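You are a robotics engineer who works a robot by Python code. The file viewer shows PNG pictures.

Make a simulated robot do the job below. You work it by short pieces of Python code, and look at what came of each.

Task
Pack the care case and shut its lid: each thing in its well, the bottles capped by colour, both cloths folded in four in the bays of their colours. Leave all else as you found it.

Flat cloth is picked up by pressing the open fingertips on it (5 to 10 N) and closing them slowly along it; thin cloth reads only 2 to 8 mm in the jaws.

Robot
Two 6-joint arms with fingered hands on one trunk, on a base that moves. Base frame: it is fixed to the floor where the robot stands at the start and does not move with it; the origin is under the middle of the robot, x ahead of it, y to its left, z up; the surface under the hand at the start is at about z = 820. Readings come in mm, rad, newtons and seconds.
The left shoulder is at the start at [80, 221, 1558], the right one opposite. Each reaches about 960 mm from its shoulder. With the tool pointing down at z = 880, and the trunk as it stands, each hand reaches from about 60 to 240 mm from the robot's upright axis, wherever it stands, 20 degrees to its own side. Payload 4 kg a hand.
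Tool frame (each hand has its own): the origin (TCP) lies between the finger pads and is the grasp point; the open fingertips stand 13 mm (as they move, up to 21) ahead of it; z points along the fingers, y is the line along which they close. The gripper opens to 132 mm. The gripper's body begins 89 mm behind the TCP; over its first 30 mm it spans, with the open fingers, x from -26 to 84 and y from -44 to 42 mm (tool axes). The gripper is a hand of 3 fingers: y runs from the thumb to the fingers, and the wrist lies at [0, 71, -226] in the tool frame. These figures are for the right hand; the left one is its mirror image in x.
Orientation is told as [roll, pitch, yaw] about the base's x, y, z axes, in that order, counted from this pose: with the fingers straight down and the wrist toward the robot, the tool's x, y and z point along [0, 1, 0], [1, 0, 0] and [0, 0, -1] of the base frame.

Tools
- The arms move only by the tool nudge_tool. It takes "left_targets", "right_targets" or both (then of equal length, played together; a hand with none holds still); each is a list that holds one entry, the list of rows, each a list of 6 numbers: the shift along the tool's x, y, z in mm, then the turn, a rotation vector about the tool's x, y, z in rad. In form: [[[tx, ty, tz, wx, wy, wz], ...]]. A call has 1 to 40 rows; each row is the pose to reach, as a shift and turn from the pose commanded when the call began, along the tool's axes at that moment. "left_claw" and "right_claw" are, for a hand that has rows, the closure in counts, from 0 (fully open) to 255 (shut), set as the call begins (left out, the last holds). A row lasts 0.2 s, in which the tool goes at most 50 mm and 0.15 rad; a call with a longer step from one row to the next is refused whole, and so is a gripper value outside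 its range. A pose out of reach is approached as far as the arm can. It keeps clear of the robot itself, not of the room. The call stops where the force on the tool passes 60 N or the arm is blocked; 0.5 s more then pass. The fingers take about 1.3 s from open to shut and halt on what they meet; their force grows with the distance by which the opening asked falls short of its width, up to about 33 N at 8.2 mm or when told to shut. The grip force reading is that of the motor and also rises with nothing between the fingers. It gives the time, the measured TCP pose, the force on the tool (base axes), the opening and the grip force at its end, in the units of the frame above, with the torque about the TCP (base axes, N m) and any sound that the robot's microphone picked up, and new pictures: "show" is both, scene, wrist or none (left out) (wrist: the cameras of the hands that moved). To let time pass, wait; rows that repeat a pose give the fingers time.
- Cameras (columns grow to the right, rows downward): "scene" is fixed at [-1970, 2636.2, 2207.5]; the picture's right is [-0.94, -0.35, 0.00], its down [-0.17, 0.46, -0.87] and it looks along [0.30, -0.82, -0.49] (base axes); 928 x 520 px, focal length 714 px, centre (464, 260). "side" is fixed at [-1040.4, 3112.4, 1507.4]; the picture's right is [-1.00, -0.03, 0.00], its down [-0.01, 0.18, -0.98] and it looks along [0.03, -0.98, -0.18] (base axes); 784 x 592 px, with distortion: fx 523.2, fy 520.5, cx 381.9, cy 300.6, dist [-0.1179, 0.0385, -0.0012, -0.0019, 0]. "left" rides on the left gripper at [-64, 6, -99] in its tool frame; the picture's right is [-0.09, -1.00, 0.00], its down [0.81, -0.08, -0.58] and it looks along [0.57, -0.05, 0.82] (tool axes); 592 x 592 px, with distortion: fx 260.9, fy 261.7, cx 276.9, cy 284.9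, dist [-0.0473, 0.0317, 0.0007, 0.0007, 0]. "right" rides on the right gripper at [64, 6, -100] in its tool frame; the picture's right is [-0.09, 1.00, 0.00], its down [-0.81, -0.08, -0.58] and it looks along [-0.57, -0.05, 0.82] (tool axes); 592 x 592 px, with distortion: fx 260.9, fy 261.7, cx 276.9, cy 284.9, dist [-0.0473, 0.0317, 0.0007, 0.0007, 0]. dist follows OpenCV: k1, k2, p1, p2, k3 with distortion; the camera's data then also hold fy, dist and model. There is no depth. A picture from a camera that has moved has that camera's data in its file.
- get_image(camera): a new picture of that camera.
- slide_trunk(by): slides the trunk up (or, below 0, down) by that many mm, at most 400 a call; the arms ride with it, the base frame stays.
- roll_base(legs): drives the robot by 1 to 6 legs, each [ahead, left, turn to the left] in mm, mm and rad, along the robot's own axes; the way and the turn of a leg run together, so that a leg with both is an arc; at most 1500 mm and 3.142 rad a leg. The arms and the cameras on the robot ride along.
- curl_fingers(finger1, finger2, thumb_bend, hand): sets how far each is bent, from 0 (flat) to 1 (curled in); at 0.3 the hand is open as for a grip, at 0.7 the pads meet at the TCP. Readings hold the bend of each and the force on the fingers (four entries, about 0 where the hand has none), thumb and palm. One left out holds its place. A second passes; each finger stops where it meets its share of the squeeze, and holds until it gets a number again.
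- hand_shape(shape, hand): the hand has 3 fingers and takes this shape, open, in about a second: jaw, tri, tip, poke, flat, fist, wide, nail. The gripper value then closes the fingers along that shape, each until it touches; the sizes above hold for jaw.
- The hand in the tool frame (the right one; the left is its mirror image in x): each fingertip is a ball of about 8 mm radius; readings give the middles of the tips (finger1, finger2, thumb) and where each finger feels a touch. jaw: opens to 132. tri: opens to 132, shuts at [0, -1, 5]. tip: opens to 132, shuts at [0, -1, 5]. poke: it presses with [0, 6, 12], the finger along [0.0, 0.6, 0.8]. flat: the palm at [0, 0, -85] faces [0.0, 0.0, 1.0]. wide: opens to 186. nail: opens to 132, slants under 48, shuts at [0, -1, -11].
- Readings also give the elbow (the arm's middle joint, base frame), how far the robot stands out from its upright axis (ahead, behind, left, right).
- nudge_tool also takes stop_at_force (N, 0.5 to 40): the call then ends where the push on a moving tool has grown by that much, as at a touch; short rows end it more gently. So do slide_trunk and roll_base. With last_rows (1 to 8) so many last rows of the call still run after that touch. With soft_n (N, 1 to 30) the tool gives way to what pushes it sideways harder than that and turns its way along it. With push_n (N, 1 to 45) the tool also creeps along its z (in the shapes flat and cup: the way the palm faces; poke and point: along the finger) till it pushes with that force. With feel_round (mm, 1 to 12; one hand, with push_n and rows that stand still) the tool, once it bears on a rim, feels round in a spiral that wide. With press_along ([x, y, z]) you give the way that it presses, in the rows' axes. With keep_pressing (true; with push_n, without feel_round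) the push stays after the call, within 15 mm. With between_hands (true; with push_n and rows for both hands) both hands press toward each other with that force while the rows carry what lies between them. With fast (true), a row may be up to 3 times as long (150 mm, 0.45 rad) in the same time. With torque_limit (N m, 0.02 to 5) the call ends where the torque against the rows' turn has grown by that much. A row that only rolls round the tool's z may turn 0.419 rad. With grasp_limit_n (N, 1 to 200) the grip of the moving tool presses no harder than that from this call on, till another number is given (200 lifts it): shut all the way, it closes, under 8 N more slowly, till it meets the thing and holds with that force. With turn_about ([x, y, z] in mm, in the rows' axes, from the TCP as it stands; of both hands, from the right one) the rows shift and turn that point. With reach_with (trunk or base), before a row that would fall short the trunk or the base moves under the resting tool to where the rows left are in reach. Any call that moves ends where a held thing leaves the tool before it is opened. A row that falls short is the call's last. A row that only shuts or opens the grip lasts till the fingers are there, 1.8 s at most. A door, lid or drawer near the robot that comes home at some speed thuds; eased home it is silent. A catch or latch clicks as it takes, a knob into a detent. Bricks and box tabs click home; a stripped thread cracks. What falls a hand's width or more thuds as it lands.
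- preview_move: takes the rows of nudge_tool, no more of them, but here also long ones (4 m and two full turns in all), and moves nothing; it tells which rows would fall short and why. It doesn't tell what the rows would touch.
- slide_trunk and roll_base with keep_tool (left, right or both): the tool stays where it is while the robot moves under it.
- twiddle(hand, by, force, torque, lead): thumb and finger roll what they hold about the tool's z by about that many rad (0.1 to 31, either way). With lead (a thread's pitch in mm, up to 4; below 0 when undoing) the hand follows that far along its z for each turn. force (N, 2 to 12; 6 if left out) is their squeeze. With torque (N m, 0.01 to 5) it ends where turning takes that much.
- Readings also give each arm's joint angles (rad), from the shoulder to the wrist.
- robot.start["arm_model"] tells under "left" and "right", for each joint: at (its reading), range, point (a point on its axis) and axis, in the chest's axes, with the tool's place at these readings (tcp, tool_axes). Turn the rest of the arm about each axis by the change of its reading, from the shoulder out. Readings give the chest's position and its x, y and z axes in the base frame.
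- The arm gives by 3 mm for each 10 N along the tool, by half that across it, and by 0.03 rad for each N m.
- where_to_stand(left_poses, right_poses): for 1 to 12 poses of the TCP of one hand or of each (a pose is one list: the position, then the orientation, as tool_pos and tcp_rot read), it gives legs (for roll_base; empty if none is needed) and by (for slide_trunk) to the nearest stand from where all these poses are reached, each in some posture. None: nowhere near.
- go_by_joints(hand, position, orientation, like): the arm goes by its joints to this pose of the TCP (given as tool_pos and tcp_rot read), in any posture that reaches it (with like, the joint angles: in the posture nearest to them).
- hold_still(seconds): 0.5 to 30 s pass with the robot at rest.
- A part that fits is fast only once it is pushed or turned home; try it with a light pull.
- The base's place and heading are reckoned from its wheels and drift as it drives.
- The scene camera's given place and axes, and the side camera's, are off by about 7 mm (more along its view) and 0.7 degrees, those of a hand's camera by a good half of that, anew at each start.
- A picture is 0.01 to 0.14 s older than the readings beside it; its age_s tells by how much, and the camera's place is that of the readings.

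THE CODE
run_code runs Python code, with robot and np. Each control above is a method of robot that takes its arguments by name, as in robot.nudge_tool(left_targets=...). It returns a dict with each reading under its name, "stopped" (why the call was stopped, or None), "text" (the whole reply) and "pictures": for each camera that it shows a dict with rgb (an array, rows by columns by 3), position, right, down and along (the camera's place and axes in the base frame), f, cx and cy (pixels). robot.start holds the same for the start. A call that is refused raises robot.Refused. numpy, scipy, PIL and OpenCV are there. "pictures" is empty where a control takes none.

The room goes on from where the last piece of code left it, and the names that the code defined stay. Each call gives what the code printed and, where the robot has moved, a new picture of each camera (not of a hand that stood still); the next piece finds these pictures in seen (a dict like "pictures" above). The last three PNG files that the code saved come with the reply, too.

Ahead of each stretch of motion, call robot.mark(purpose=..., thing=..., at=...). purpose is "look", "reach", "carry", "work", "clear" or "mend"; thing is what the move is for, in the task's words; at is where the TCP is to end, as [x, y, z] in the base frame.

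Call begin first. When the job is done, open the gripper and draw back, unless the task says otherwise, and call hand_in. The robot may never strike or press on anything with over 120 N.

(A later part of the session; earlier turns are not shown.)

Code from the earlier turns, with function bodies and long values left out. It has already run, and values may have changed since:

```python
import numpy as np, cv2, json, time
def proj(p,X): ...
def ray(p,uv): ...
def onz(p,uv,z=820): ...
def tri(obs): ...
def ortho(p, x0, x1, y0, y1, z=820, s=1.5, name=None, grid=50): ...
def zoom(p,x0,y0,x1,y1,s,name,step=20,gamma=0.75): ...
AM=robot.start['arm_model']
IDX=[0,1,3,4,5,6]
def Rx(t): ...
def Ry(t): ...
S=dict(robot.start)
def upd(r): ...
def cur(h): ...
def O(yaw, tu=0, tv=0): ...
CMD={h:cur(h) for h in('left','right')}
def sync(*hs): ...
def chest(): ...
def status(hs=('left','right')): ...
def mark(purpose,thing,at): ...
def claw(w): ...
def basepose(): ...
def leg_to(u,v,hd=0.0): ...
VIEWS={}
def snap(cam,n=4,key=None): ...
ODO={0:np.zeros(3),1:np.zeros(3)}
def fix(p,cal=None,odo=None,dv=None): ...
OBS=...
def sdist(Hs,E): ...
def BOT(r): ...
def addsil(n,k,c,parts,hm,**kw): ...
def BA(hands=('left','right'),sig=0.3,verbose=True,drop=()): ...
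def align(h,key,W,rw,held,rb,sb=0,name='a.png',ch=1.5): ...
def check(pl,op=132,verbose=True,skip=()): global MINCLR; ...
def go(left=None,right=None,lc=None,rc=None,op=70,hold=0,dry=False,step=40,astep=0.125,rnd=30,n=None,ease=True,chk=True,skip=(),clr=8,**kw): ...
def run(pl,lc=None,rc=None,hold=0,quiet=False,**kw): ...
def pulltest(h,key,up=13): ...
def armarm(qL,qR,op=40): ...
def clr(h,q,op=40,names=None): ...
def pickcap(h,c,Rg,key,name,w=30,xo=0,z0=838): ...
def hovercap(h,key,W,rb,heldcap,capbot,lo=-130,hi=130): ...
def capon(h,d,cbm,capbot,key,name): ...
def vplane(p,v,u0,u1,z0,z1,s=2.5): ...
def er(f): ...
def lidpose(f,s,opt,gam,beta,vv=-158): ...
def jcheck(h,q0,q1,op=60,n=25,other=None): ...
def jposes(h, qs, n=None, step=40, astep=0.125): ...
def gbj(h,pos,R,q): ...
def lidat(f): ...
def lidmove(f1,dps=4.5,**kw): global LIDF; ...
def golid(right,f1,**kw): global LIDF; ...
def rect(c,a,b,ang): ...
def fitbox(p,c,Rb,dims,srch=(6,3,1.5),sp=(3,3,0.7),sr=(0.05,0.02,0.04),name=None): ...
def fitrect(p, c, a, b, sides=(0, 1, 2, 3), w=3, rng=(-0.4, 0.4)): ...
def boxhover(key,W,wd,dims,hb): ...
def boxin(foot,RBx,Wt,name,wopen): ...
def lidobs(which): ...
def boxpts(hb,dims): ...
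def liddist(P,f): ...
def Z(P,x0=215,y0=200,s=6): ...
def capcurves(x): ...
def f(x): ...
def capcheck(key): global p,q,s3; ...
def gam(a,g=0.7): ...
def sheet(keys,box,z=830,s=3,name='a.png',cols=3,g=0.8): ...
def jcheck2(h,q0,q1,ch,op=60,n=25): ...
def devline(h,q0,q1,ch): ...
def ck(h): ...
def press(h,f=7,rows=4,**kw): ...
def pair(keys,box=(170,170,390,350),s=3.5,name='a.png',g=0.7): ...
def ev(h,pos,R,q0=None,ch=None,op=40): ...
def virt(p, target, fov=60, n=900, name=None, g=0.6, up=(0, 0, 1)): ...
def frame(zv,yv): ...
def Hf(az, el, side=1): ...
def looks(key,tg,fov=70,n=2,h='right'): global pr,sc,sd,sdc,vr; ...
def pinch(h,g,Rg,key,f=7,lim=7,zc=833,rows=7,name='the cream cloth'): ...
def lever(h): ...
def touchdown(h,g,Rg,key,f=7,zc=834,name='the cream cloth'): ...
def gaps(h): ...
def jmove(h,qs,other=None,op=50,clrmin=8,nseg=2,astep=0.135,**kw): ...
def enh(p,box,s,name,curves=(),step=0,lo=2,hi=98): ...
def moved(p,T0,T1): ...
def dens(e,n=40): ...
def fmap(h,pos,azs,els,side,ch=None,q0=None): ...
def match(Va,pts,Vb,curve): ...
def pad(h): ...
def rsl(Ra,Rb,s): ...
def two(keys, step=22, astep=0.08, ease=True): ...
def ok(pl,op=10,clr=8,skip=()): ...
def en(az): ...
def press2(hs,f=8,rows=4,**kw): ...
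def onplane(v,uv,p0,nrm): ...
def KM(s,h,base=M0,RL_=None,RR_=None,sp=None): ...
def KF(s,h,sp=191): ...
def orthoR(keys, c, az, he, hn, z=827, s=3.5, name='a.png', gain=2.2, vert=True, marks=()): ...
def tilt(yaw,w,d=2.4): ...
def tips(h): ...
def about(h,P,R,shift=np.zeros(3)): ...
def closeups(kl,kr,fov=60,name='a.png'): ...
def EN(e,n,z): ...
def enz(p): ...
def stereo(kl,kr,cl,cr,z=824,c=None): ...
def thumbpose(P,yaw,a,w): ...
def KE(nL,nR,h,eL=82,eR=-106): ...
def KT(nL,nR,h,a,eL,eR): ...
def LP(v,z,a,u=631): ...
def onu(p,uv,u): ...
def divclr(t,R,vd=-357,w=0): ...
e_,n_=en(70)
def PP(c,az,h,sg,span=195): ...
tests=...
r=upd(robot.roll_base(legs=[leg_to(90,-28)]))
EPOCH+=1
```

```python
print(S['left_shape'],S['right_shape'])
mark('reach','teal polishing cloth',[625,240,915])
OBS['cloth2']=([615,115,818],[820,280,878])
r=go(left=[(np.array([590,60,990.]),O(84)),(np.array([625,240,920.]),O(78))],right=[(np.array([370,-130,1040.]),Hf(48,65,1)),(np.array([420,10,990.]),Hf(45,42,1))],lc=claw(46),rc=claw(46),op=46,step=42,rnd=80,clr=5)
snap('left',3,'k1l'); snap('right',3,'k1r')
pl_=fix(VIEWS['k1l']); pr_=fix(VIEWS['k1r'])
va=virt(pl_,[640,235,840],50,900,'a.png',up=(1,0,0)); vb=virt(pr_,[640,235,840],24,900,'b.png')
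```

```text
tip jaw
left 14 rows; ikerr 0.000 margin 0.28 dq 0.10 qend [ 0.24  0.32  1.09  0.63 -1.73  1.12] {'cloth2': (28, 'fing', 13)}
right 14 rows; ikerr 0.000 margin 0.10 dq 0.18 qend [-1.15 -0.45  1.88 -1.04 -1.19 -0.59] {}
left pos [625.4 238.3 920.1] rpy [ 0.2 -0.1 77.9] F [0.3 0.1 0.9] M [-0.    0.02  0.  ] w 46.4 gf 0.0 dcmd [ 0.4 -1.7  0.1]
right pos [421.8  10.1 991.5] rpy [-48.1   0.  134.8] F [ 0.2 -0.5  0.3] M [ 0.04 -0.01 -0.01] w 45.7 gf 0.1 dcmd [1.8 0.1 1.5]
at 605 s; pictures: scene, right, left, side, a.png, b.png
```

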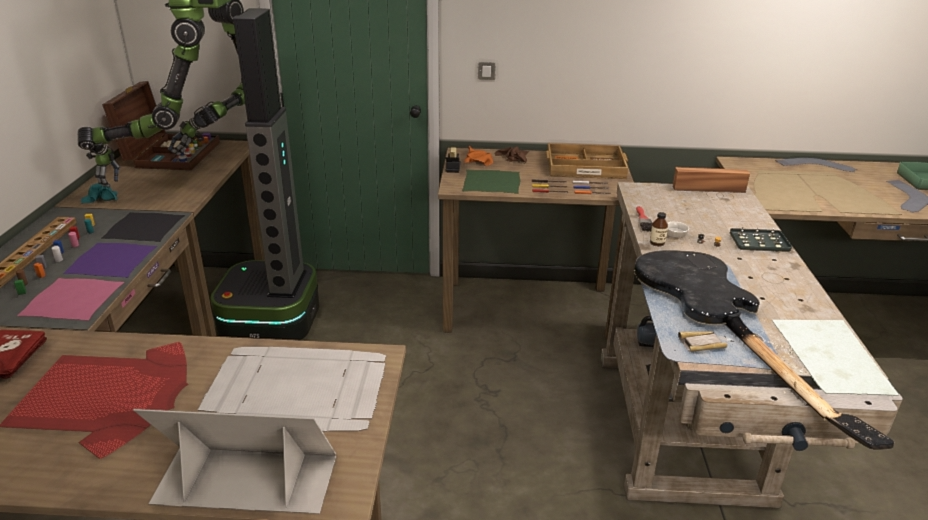

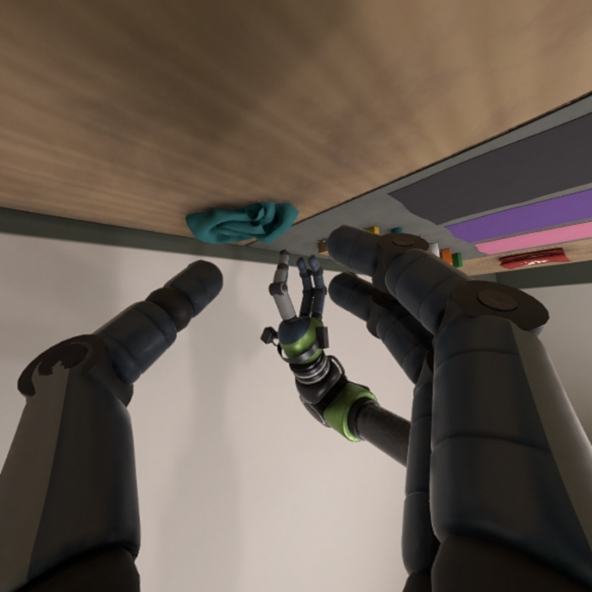

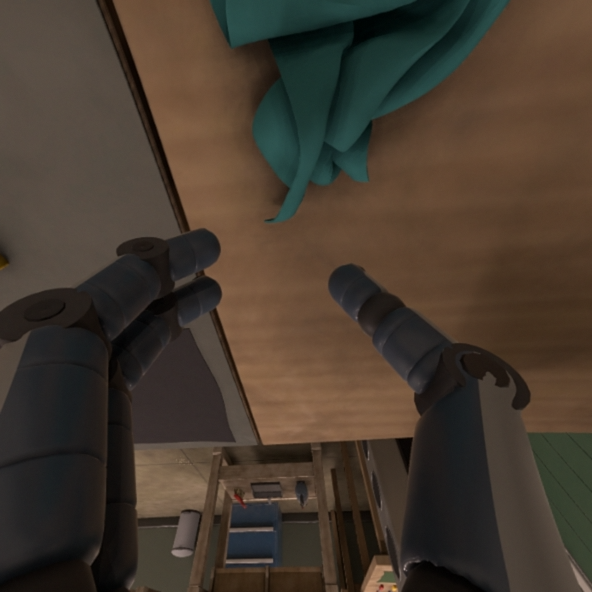

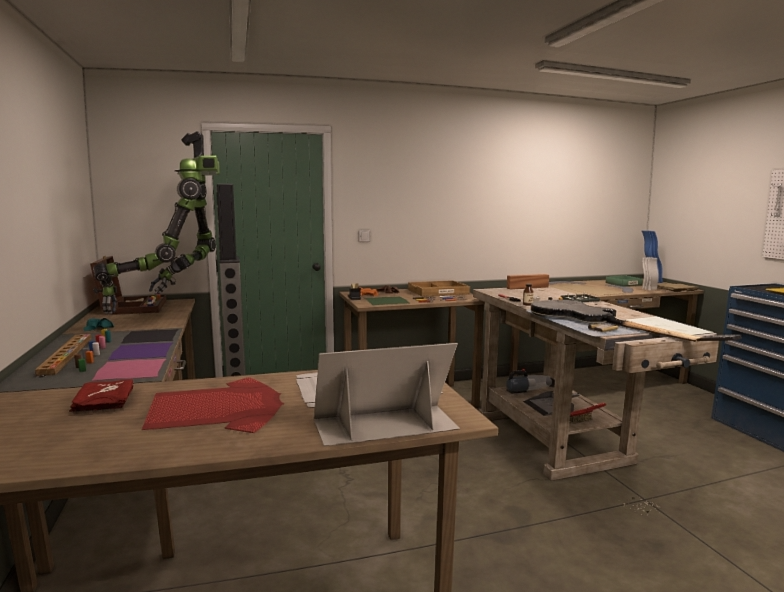

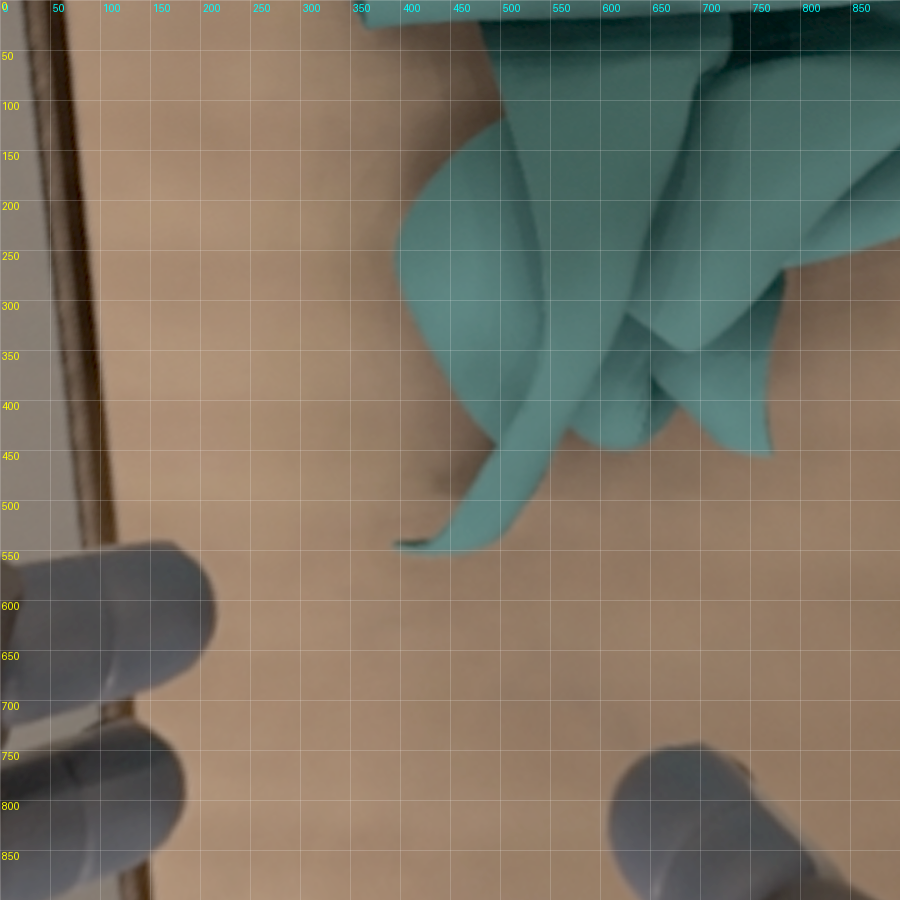

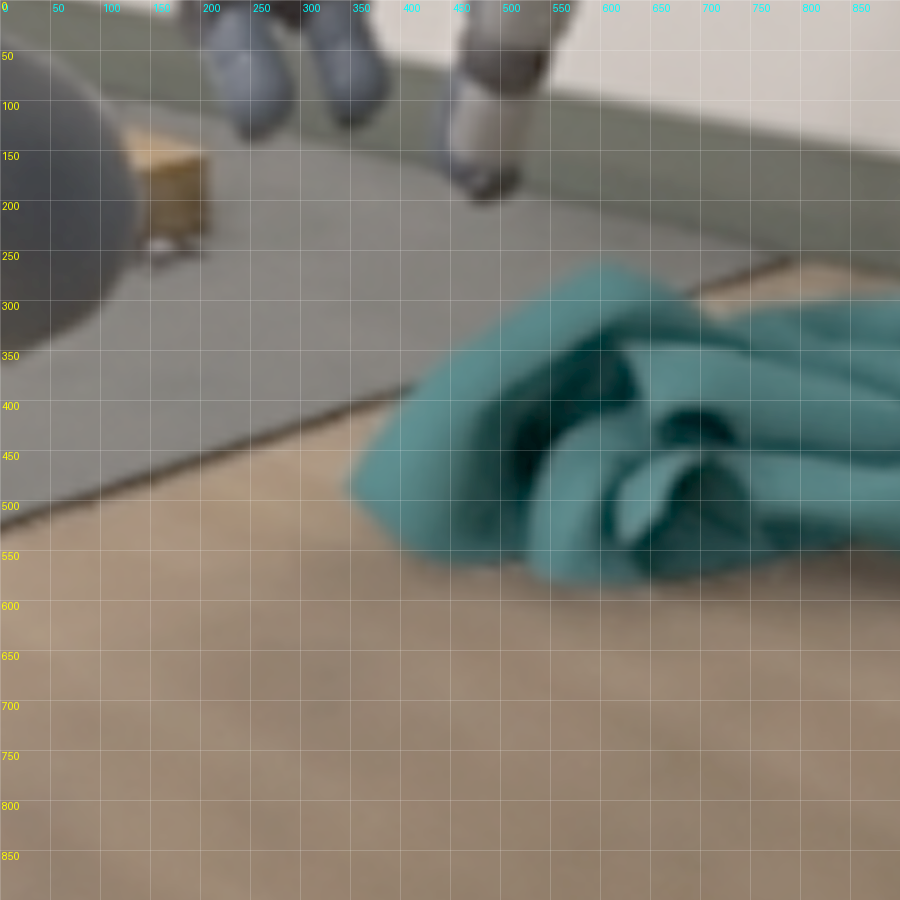

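```python
print(pl_['position'],pr_['position'])
print('tip',tri([(va,(393,545)),(vb,(345,487))]))
print('B',tri([(va,(770,455)),(vb,(655,535))]))
print('C',tri([(va,(690,350)),(vb,(655,418))]))
T=tips('left'); print(T.round(),proj(vb,T).round(),proj(va,T).round())
# epipolar matching of the top edge
def epi(pa,pxa,pb,curve,zs=np.arange(815,890,0.5)):
    P=np.array([onz(pa,pxa,z) for z in zs]); uv=proj(pb,P); C=np.array(curve,float); C=np.vstack([np.linspace(a,b,40) for a,b in zip(C[:-1],C[1:])])
    d=np.linalg.norm(uv[:,None]-C[None],axis=2).min(1); i=d.argmin(); return P[i].round(1),round(d[i],1)
top=[(345,487),(365,445),(410,390),(460,340),(520,303),(600,263)]
for px in [(435,540),(465,495),(495,445),(525,395),(542,340),(540,280)]: print('top',px,epi(va,px,vb,top))
bot=[(345,487),(370,520),(410,555),(450,566),(520,566)]
for px in [(430,553),(470,550),(500,538),(530,500),(555,455)]: print('bot',px,epi(va,px,vb,bot),onz(va,px,822).round())
```

```text
[ 687.3   228.2  1007.28] [ 340.61  -60.46 1006.97]
tip (array([619.4 , 246.09, 834.35]), [[0.5, -0.5], [-0.6, -0.2]])
B (array([639.18, 177.56, 838.32]), [[-0.5, 0.4], [0.6, -0.0]])
C (array([660.57, 195.92, 852.18]), [[-0.2, 0.1], [0.2, -0.0]])
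[[644. 267. 915.]
 [621. 271. 915.]
 [618. 207. 916.]] [[357.  79.]
 [259.  90.]
 [474. 140.]] [[124. 603.]
 [103. 795.]
 [677. 834.]]
top (435, 540) (array([628.2, 237. , 854.5]), np.float64(0.8))
top (465, 495) (array([640.2, 231.6, 866. ]), np.float64(1.0))
top (495, 445) (array([649.6, 227.1, 871. ]), np.float64(0.2))
top (525, 395) (array([658. , 223.1, 875. ]), np.float64(0.6))
top (542, 340) (array([666.1, 221. , 877. ]), np.float64(0.7))
top (540, 280) (array([674.1, 221.5, 877. ]), np.float64(7.1))
bot (430, 553) (array([617.2, 239.2, 833. ]), np.float64(0.9)) [613. 240. 822.]
bot (470, 550) (array([616.6, 231.5, 829.5]), np.float64(0.6)) [614. 232. 822.]
bot (500, 538) (array([617.9, 225.6, 826. ]), np.float64(0.7)) [616. 225. 822.]
bot (530, 500) (array([624.8, 219.6, 822.5]), np.float64(1.1)) [625. 220. 822.]
bot (555, 455) (array([634. , 214.8, 821.5]), np.float64(1.0)) [634. 215. 822.]
at 605 s; pictures: none, as the robot has not moved
```

```python
fmap('left',[620,232,846],[-120,-110,-100,-90,-80,-70,-60],[35,45,55,65,75],-1)
for az,el in[(-90,45),(-80,45),(-70,45),(-70,55)]:
    q,e,m,c=ev('left',[620,232,846],Hf(az,el,-1)); print(az,el,q[IDX].round(2),round(e,3),c)
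print('yellow',onz(pl_,(4,262),825).round())
sheet(['k1l'],(300,760,150,560),z=822,s=2,name='a.png',cols=1)
pk=fix(VIEWS['k0r']); ortho(pk,300,880,250,800,z=822,s=1.6,name='b.png',grid=50)
```

```text
left [620, 232, 846]
 el 35 -120: --   -110: --   -100: --    -90: --    -80: --    -70:0.53*  -60:0.74*
 el 45 -120: --   -110: --   -100: --    -90:0.40*  -80:0.67*  -70:0.62*  -60:0.49*
 el 55 -120: --   -110:0.24* -100:0.61*  -90:0.71*  -80:0.55*  -70:0.36*  -60:0.09*
 el 65 -120:0.61* -110:0.76* -100:0.73*  -90:0.55*  -80:0.34*  -70:0.05*  -60: --  
 el 75 -120:0.88* -110:0.80* -100:0.61*  -90:0.38*  -80:0.09*  -70: --    -60: --  
-90 45 [ 0.48  0.43  0.43  1.31 -0.93  2.07] 0.0 {'bench': 6, 'cloth2': -11}
-80 45 [ 0.47  0.27  0.71  1.3  -0.82  2.26] 0.0 {'bench': 6, 'cloth2': -11}
-70 45 [ 0.46  0.15  0.87  1.31 -0.68  2.39] 0.0 {'bench': 6, 'cloth2': -11}
-70 55 [ 0.38  0.09  1.04  0.99 -0.58  2.64] 0.0 {'bench': 8, 'cloth2': -11}
yellow [607. 465. 825.]
at 605 s; pictures: a.png, b.png
```

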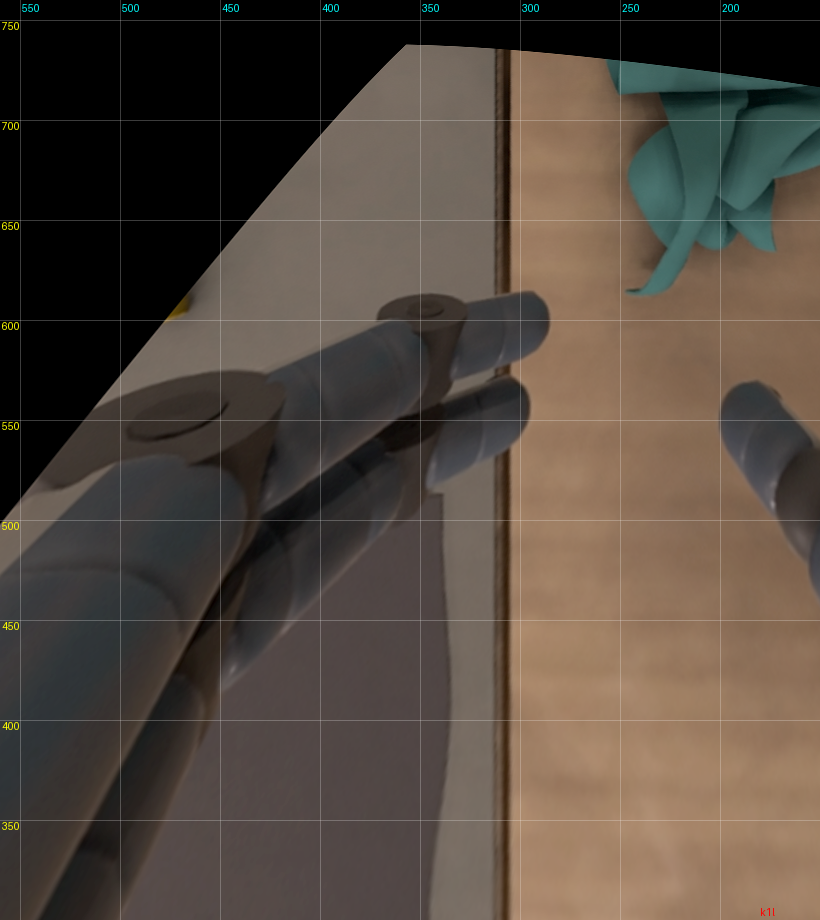

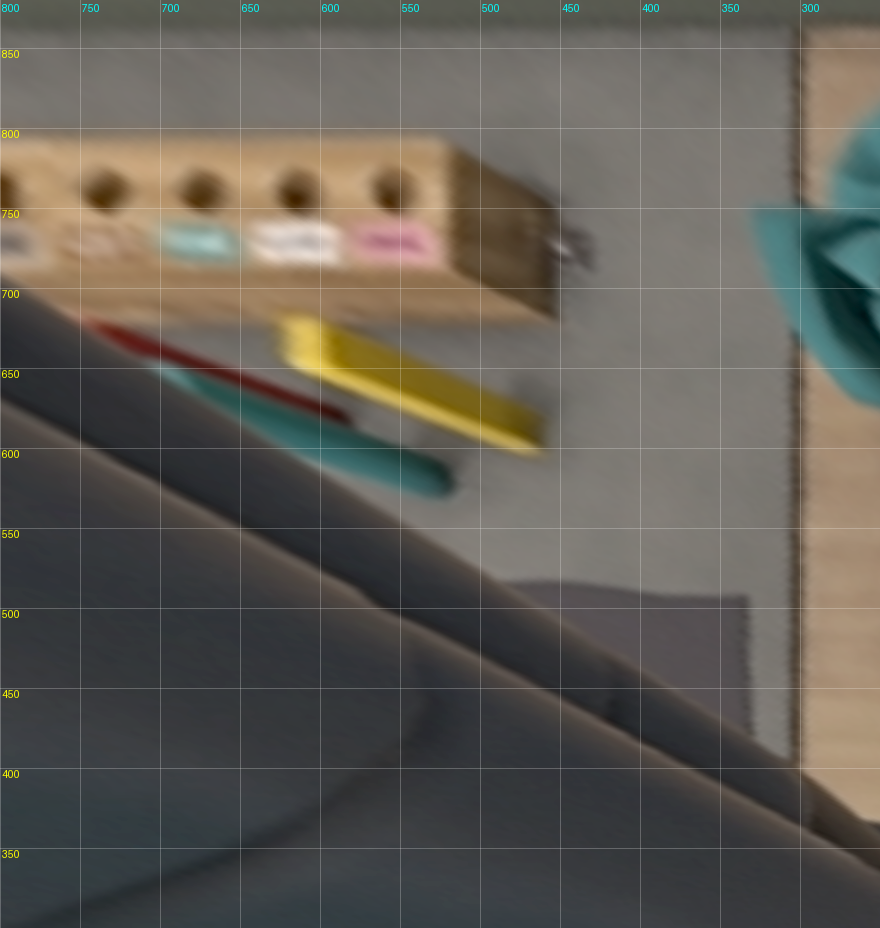

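```python
OBS['spools']=([555,452,818],[810,1000,892]); OBS['table2']=([200,300,700],[880,2000,823])
Rg=Hf(-74,47,-1); P=np.array([620,232,846.])
mark('reach','teal polishing cloth',P-Rg[:,2]*48)
OBS['cloth2']=([635,115,818],[820,250,878])
r=go(left=[(np.array([612,255,912.]),Hf(-125,66,-1)),(P-Rg[:,2]*48,Rg)],lc=claw(26),op=30,step=30,rnd=20,clr=5)
snap('left',3,'k2l'); snap('right',3,'k2r')
pl2=fix(VIEWS['k2l']); pr2=fix(VIEWS['k2r'])
vc=virt(pl2,[630,232,846],50,900,'a.png'); vd=virt(pr2,[630,240,850],24,900,'b.png')
print(pl2['position'],tips('left').round())
```

```text
left 20 rows; ikerr 0.000 margin 0.30 dq 0.09 qend [ 0.53  0.13  1.05  1.11 -0.84  2.52] {'bench': (42, 'fing', 19), 'cloth2': (3, 'fing', 16)}
NOT RUN: clearance 3.267523733190668
[ 687.3   228.2  1007.28] [[644. 267. 915.]
 [621. 271. 915.]
 [618. 207. 916.]]
at 605 s; pictures: a.png, b.png
```

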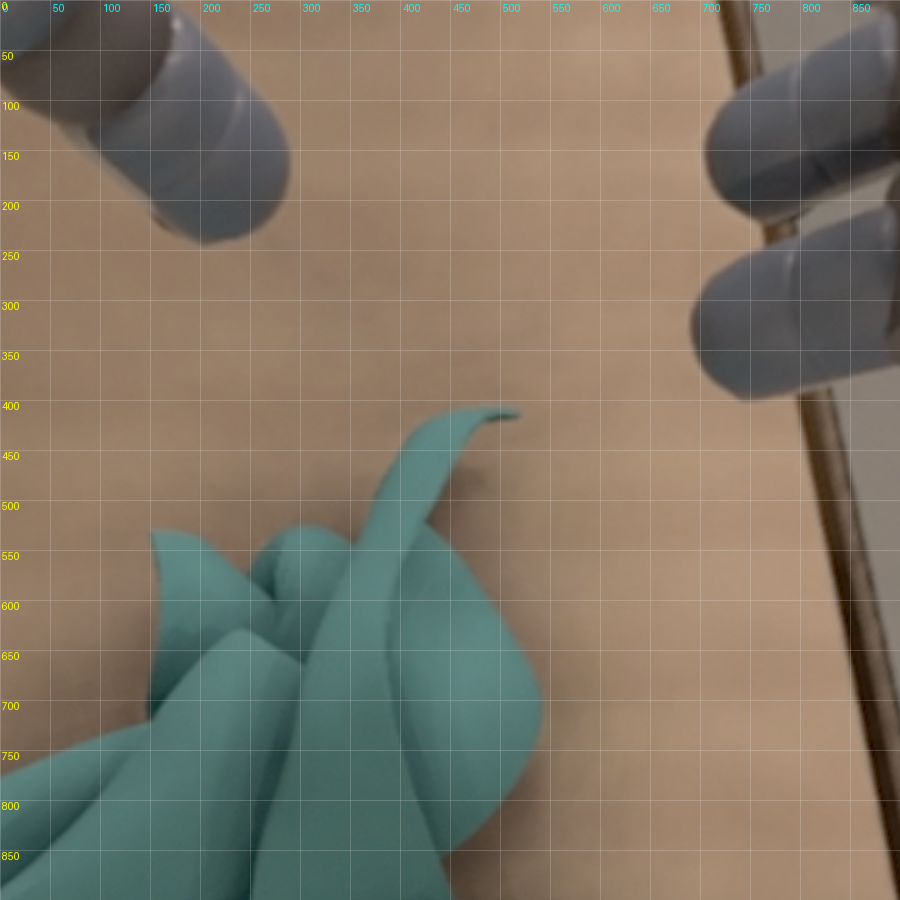

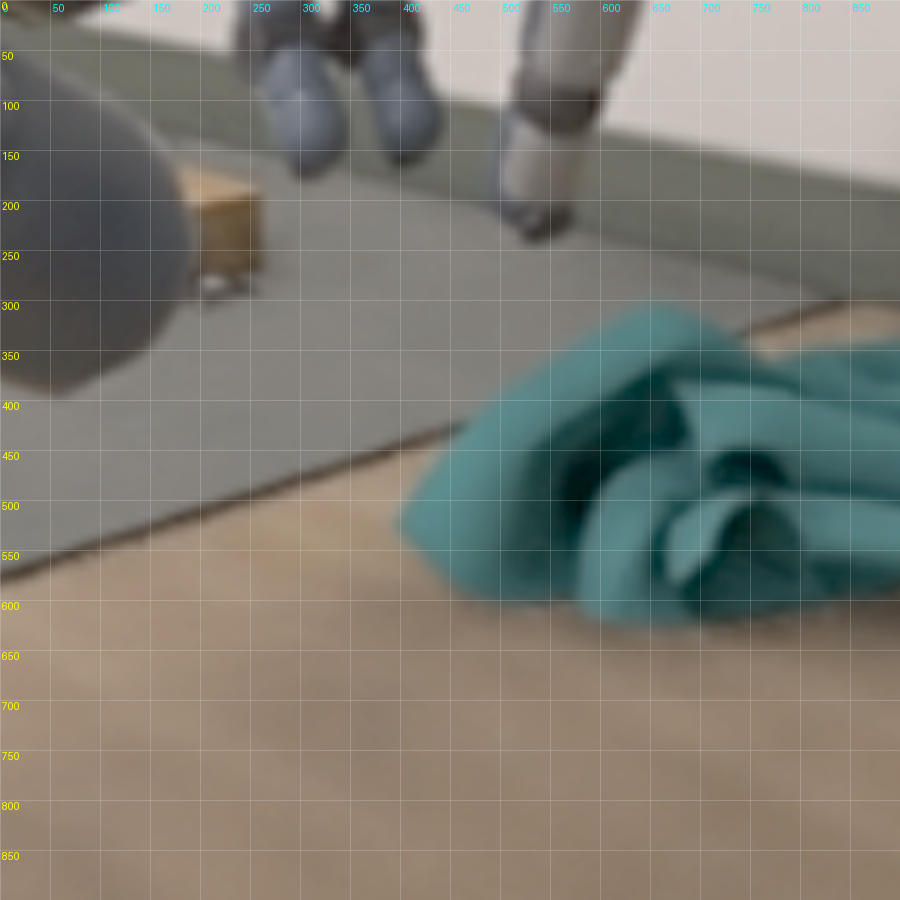

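```python
r=go(left=[(np.array([606,265,912.]),Hf(-125,66,-1)),(P-Rg[:,2]*48,Rg)],lc=claw(26),op=30,step=30,rnd=20,clr=3)
snap('left',3,'k2l'); snap('right',3,'k2r')
pl2=fix(VIEWS['k2l']); pr2=fix(VIEWS['k2r'])
vc=virt(pl2,[630,232,846],50,900,'a.png'); vd=virt(pr2,[630,240,850],24,900,'b.png')
print(pl2['position'],tips('left').round())
```

```text
left 20 rows; ikerr 0.000 margin 0.30 dq 0.09 qend [ 0.53  0.13  1.05  1.11 -0.84  2.52] {'bench': (42, 'fing', 19), 'cloth2': (5, 'fing', 16)}
left pos [612.5 260.5 880.5] rpy [  43.     0.  -163.9] F [-0.2 -0.7  0. ] M [-0.03 -0.01  0.  ] w 26.0 gf 0.0 dcmd [ 1.5 -2.9 -0.6]
[579.34 360.63 902.29] [[590. 261. 869.]
 [595. 242. 885.]
 [635. 264. 877.]]
at 610 s; pictures: scene, left, side, a.png, b.png
```

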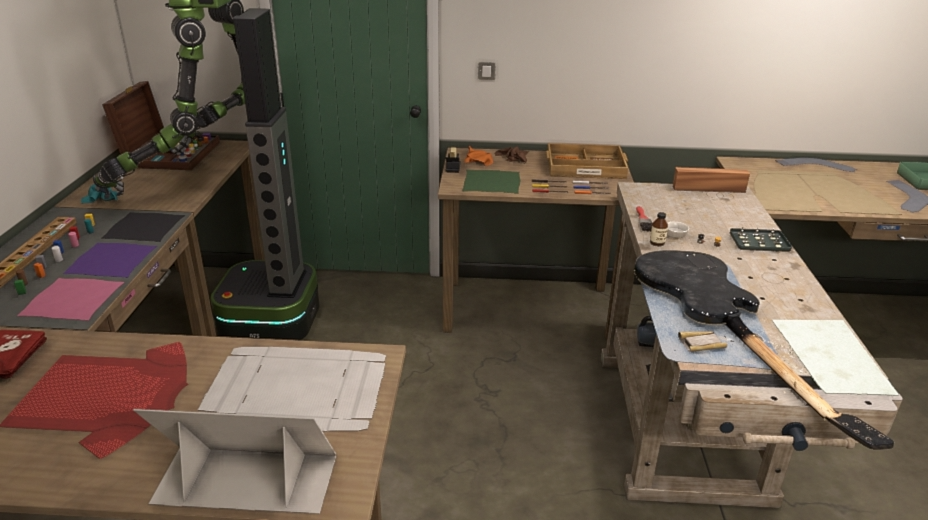

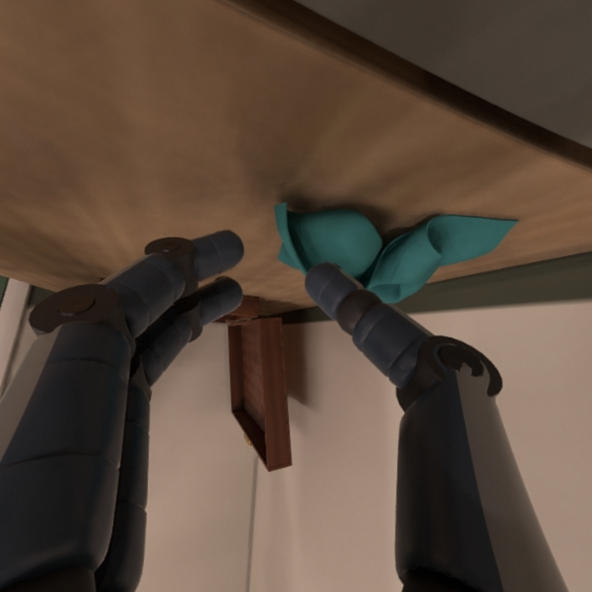

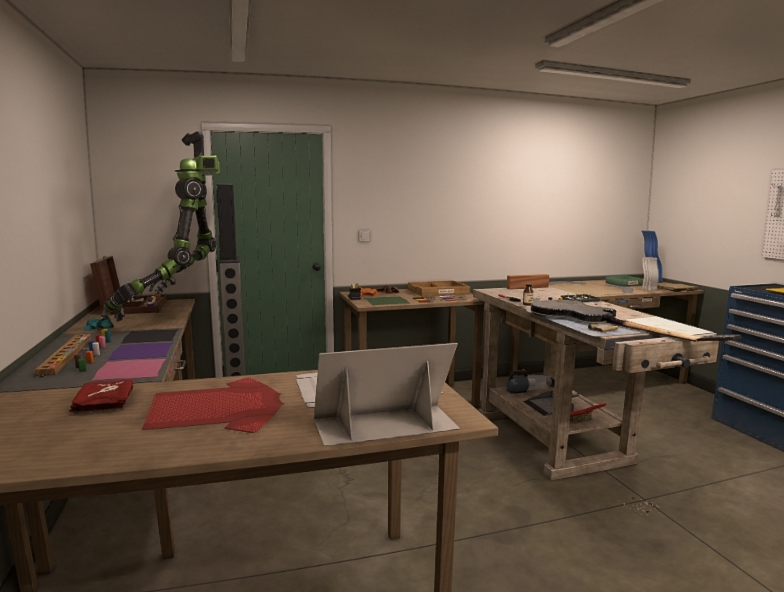

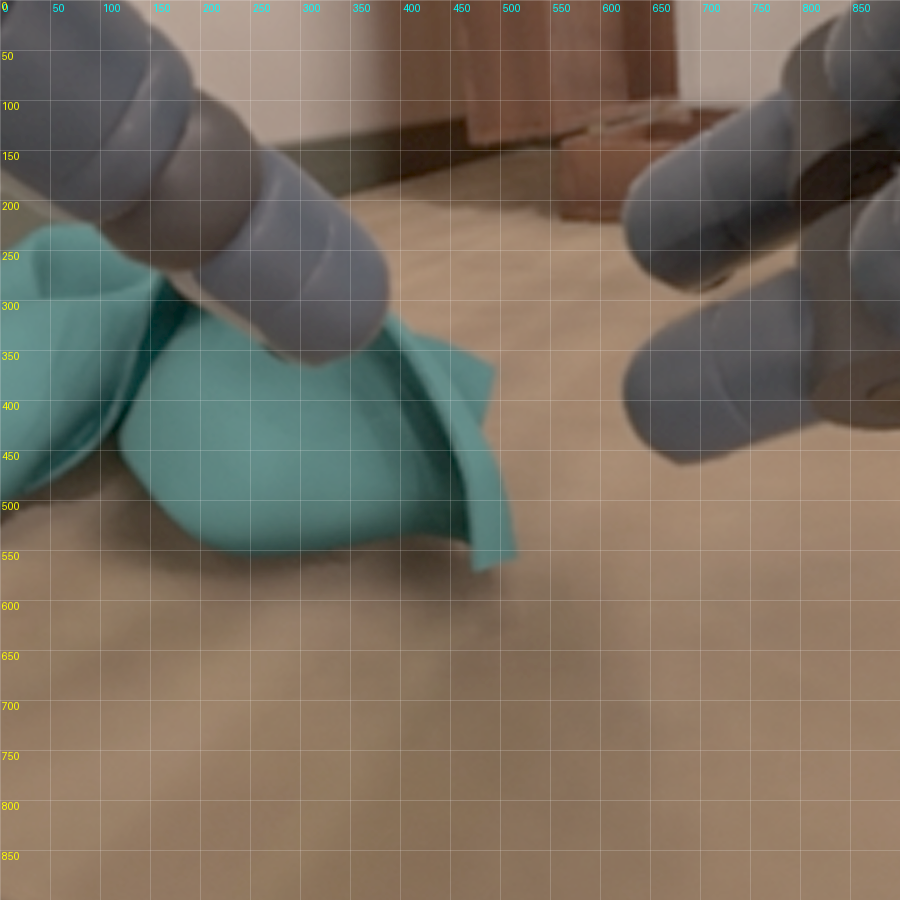

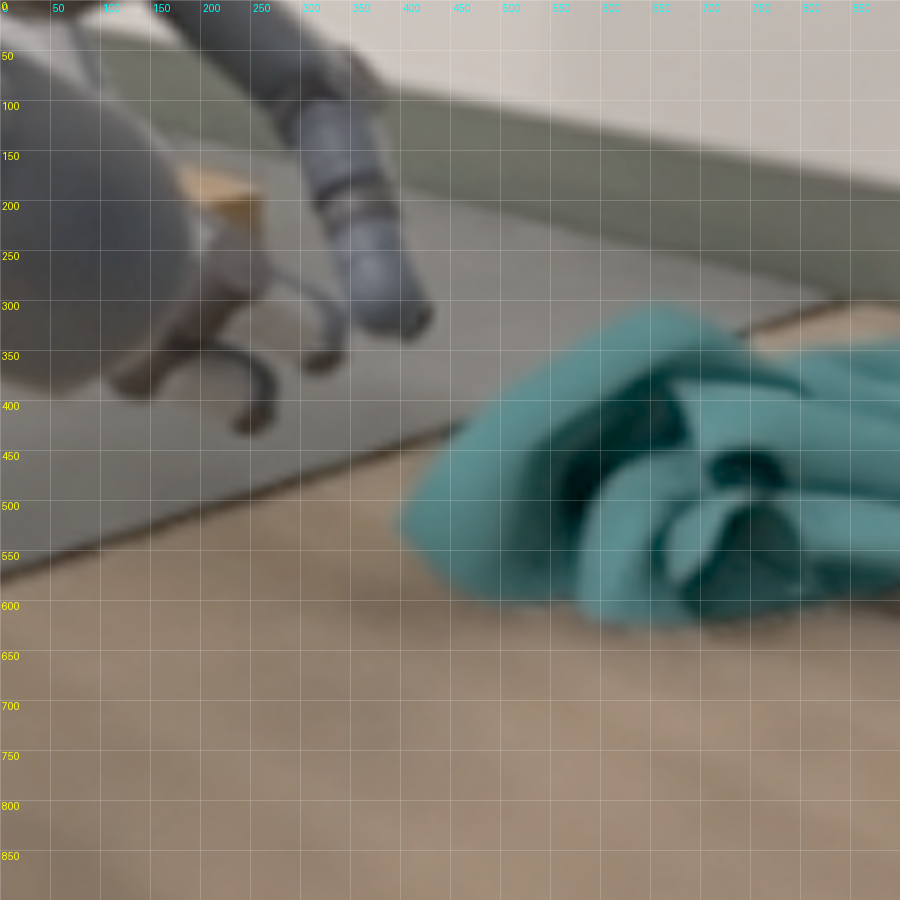

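```python
print('tip',tri([(va,(393,545)),(vb,(345,487)),(vc,(473,571))]))
Rg=Hf(-76,45,-1); Pp=np.array([617,224.5,841.]); Pt=Pp-5*Rg[:,2]
print(Pt,[ (Pt+Rg@np.array(t_)).round() for t_ in S['left_fingertips']])
mark('reach','teal polishing cloth',Pt)
r=go(left=[(Pt-Rg[:,2]*22+[0,2,-3],Rg),(Pt,Rg)],op=26,step=12,rnd=8,skip=('cloth2',),clr=3,stop_at_force=4)
snap('left',3,'k3l'); snap('right',3,'k3r')
vc=virt(fix(VIEWS['k3l']),[625,228,843],50,900,'a.png'); vd=virt(fix(VIEWS['k3r']),[630,240,850],24,900,'b.png')
print(tips('left').round())
```

```text
tip (array([619.97, 246.42, 834.29]), [[-1.2, -3.4], [0.3, -1.1], [5.3, 0.1]])
[616.14 227.93 844.54] [array([594., 228., 833.]), array([598., 211., 849.]), array([638., 230., 842.])]
left 7 rows; ikerr 0.000 margin 0.50 dq 0.06 qend [ 0.46  0.2   0.8   1.3  -0.77  2.32] {'bench': (5, 'fing', 6), 'table2': (28, 'cam', 6)}
left pos [616.8 225.7 846.1] rpy [  45.1    0.1 -165.8] F [ 0.4  1.1 -0.5] M [-0.02  0.02  0.01] w 26.0 gf 0.0 dcmd [ 0.7 -2.2  1.6]
[[595. 226. 835.]
 [599. 208. 851.]
 [639. 228. 843.]]
at 613 s; pictures: scene, left, side, a.png, b.png
```

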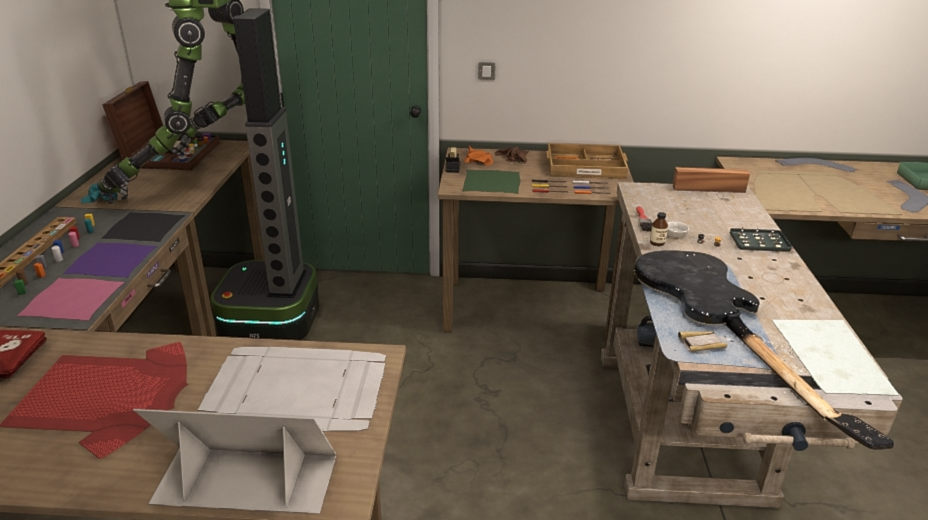

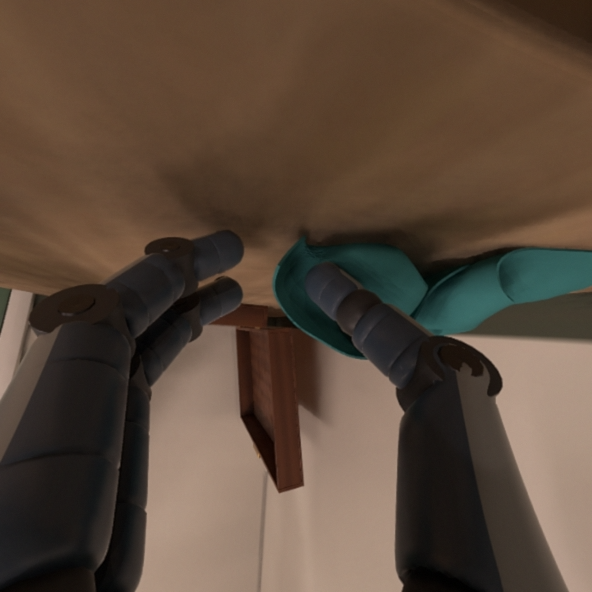

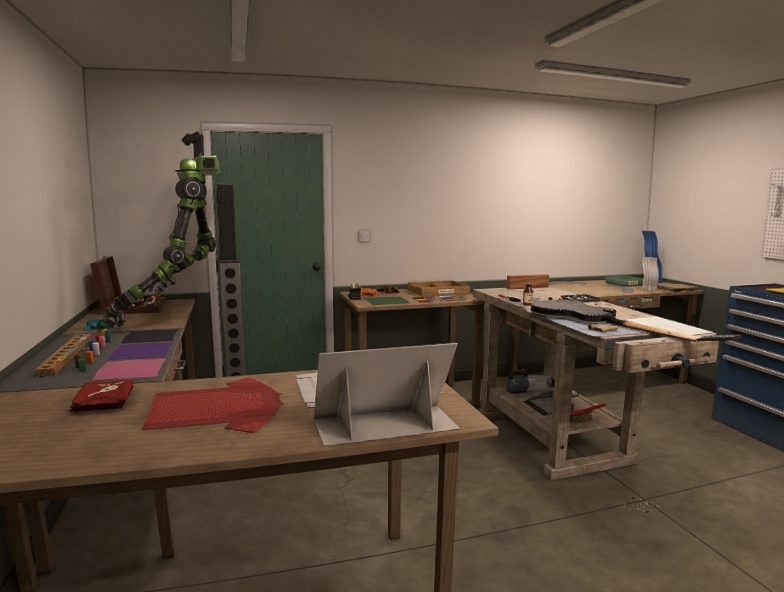

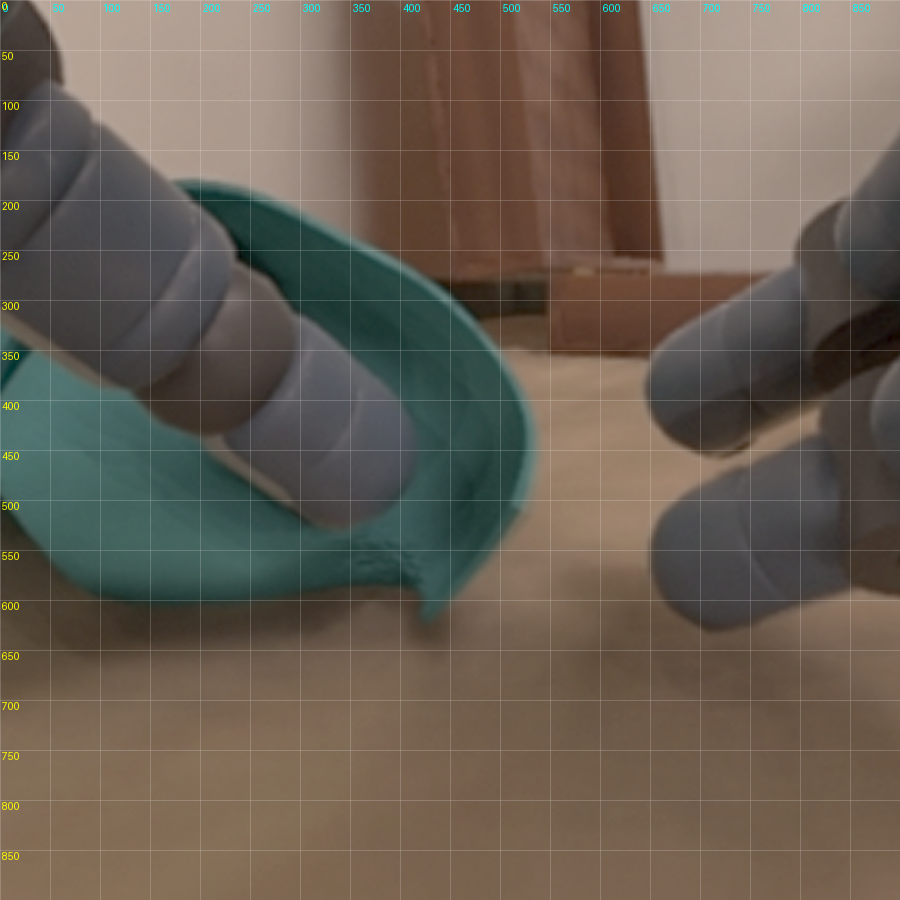

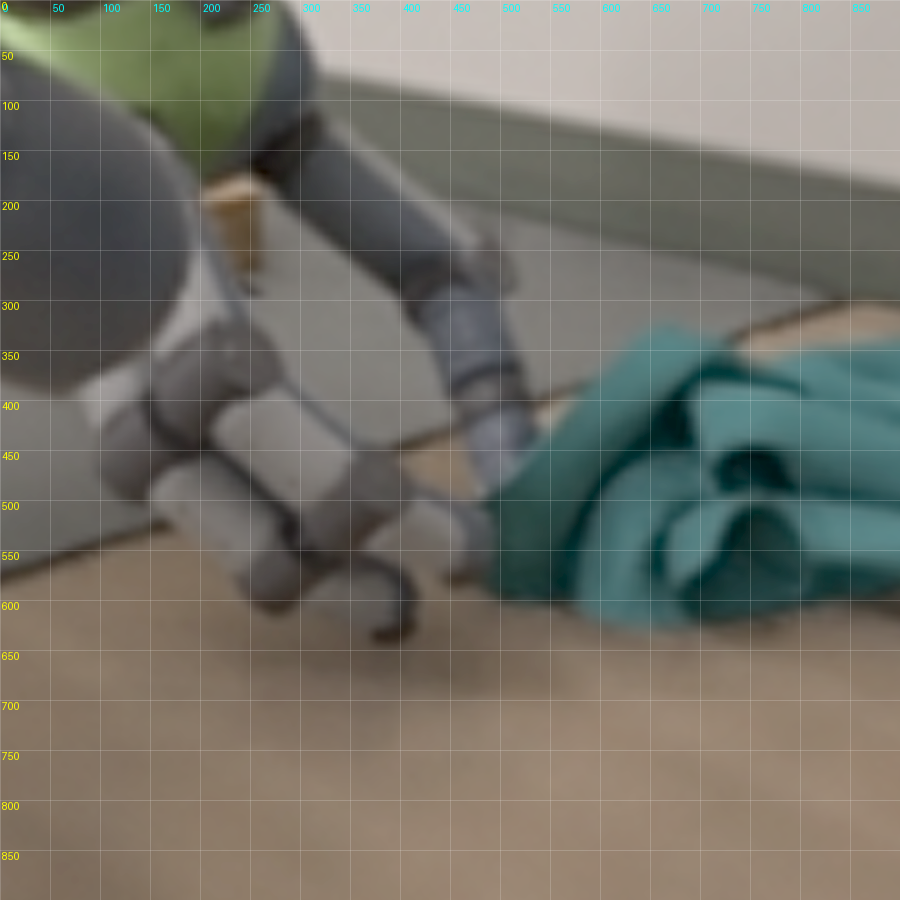

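```python
T=tips('left'); print(proj(vd,T).round(),proj(vc,T).round())
def epi2(pa,pxa,pb,curve,rng=(60,260)):
    d_=ray(pa,pxa)[0]; P=pa['position']+np.arange(*rng,0.5)[:,None]*d_; uv=proj(pb,P); C=np.array(curve,float); C=np.vstack([np.linspace(a,b,40) for a,b in zip(C[:-1],C[1:])])
    d=np.linalg.norm(uv[:,None]-C[None],axis=2).min(1); i=d.argmin(); return P[i].round(1),round(d[i],1),uv[i].round()
top=[(440,545),(485,500),(540,440),(590,385),(640,333),(670,325)]
t,R=cur('left')
for px in [(425,620),(520,510),(533,440),(495,345),(410,270),(300,212),(190,182)]:
    P,d,uv=epi2(vc,px,vd,top); print(px,P,d,uv,'tool',(R.T@(P-t)).round())
print(onz(vc,(425,620),822),onz(vc,(425,620),826))
virt(fix(VIEWS['k3r']),[628,228,840],10,900,'a.png')
sc=snap('scene',8); u,v=proj(sc,[650,230,845])[0].astype(int); zoom(sc,u-22,v-16,u+22,v+14,20,'b.png',step=5,gamma=0.6)
```

```text
[[371. 585.]
 [449. 529.]
 [520. 484.]] [[727. 546.]
 [711. 374.]
 [338. 440.]]
(425, 620) [623.6 238.8 827. ] 17.3 [432. 560.] tool [-21. -10.   6.]
(520, 510) [616.7 228.1 836.9] 1.0 [444. 541.] tool [-8. -0.  5.]
(533, 440) [617.1 222.  843.6] 0.9 [466. 518.] tool [1. 1. 4.]
(495, 345) [623.9 215.9 853.9] 1.0 [511. 470.] tool [13. -4.  2.]
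(410, 270) [635.9 213.7 862.8] 0.6 [561. 416.] tool [ 23. -16.  -0.]
(300, 212) [651.1 214.3 870.2] 0.9 [611. 365.] tool [ 31. -30.  -3.]
(190, 182) [667.  215.4 874.4] 0.4 [658. 328.] tool [ 36. -46.  -4.]
[628.75 226.53 822.  ] [624.6  236.44 826.  ]
at 613 s; pictures: a.png, b.png
```

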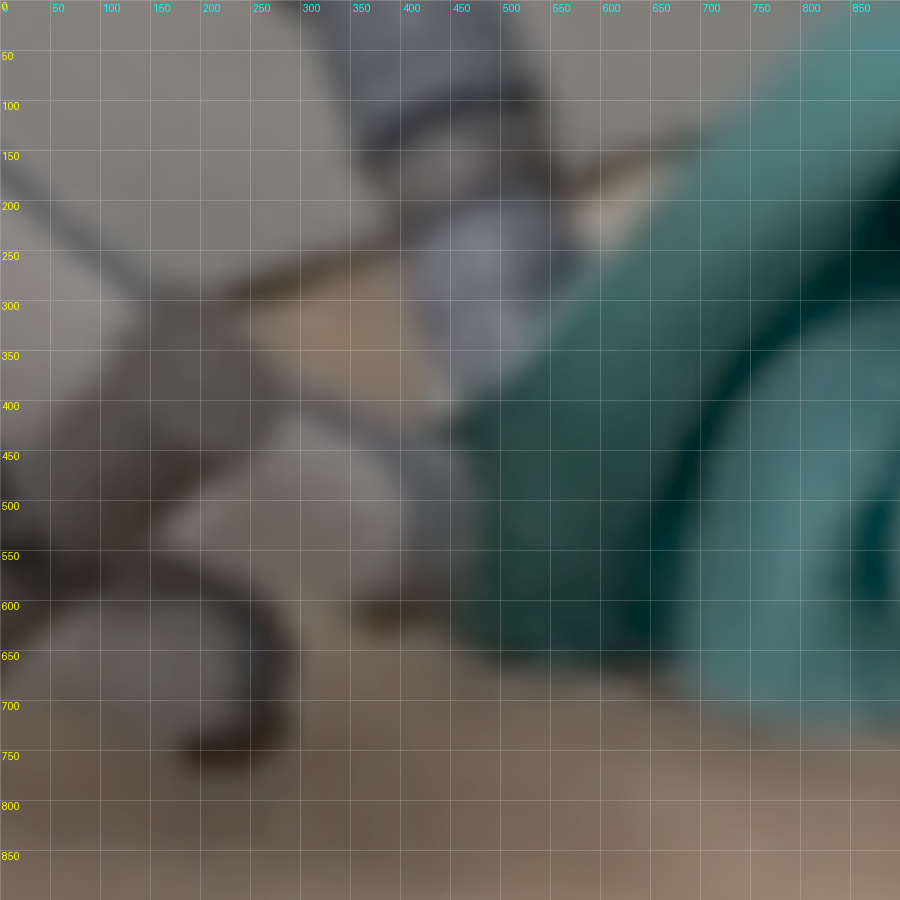

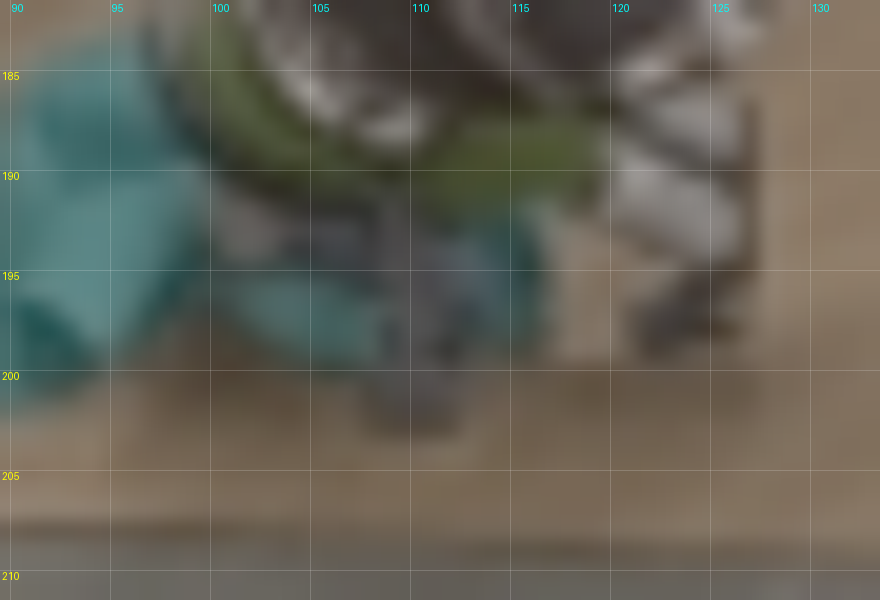

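```python
t,R=CMD['left']
W=[(t+R@np.array([0,3,0]),R),(t+R@np.array([0,5,1]),R),(t+R@np.array([0,5,4]),R),(t+R@np.array([0,5,6]),R)]
r=run({'left':W},lc=claw(17),stop_at_force=4)
snap('left',3,'k4l'); snap('right',3,'k4r')
vc=virt(fix(VIEWS['k4l']),[625,228,843],50,900,'a.png'); vd=virt(fix(VIEWS['k4r']),[630,240,850],24,900,'b.png')
T=tips('left'); print(T.round(),proj(vd,T).round())
```

```text
left pos [613.9 221.4 840.6] rpy [  45.1    0.1 -165.8] F [0.  1.1 2.5] M [0.01 0.05 0.  ] w 17.6 gf 0.1 dcmd [ 1.6 -1.2  0.3]
[[597. 222. 829.]
 [602. 206. 845.]
 [632. 223. 838.]] [[396. 614.]
 [466. 554.]
 [514. 523.]]
at 614 s; pictures: scene, left, side, a.png, b.png
```

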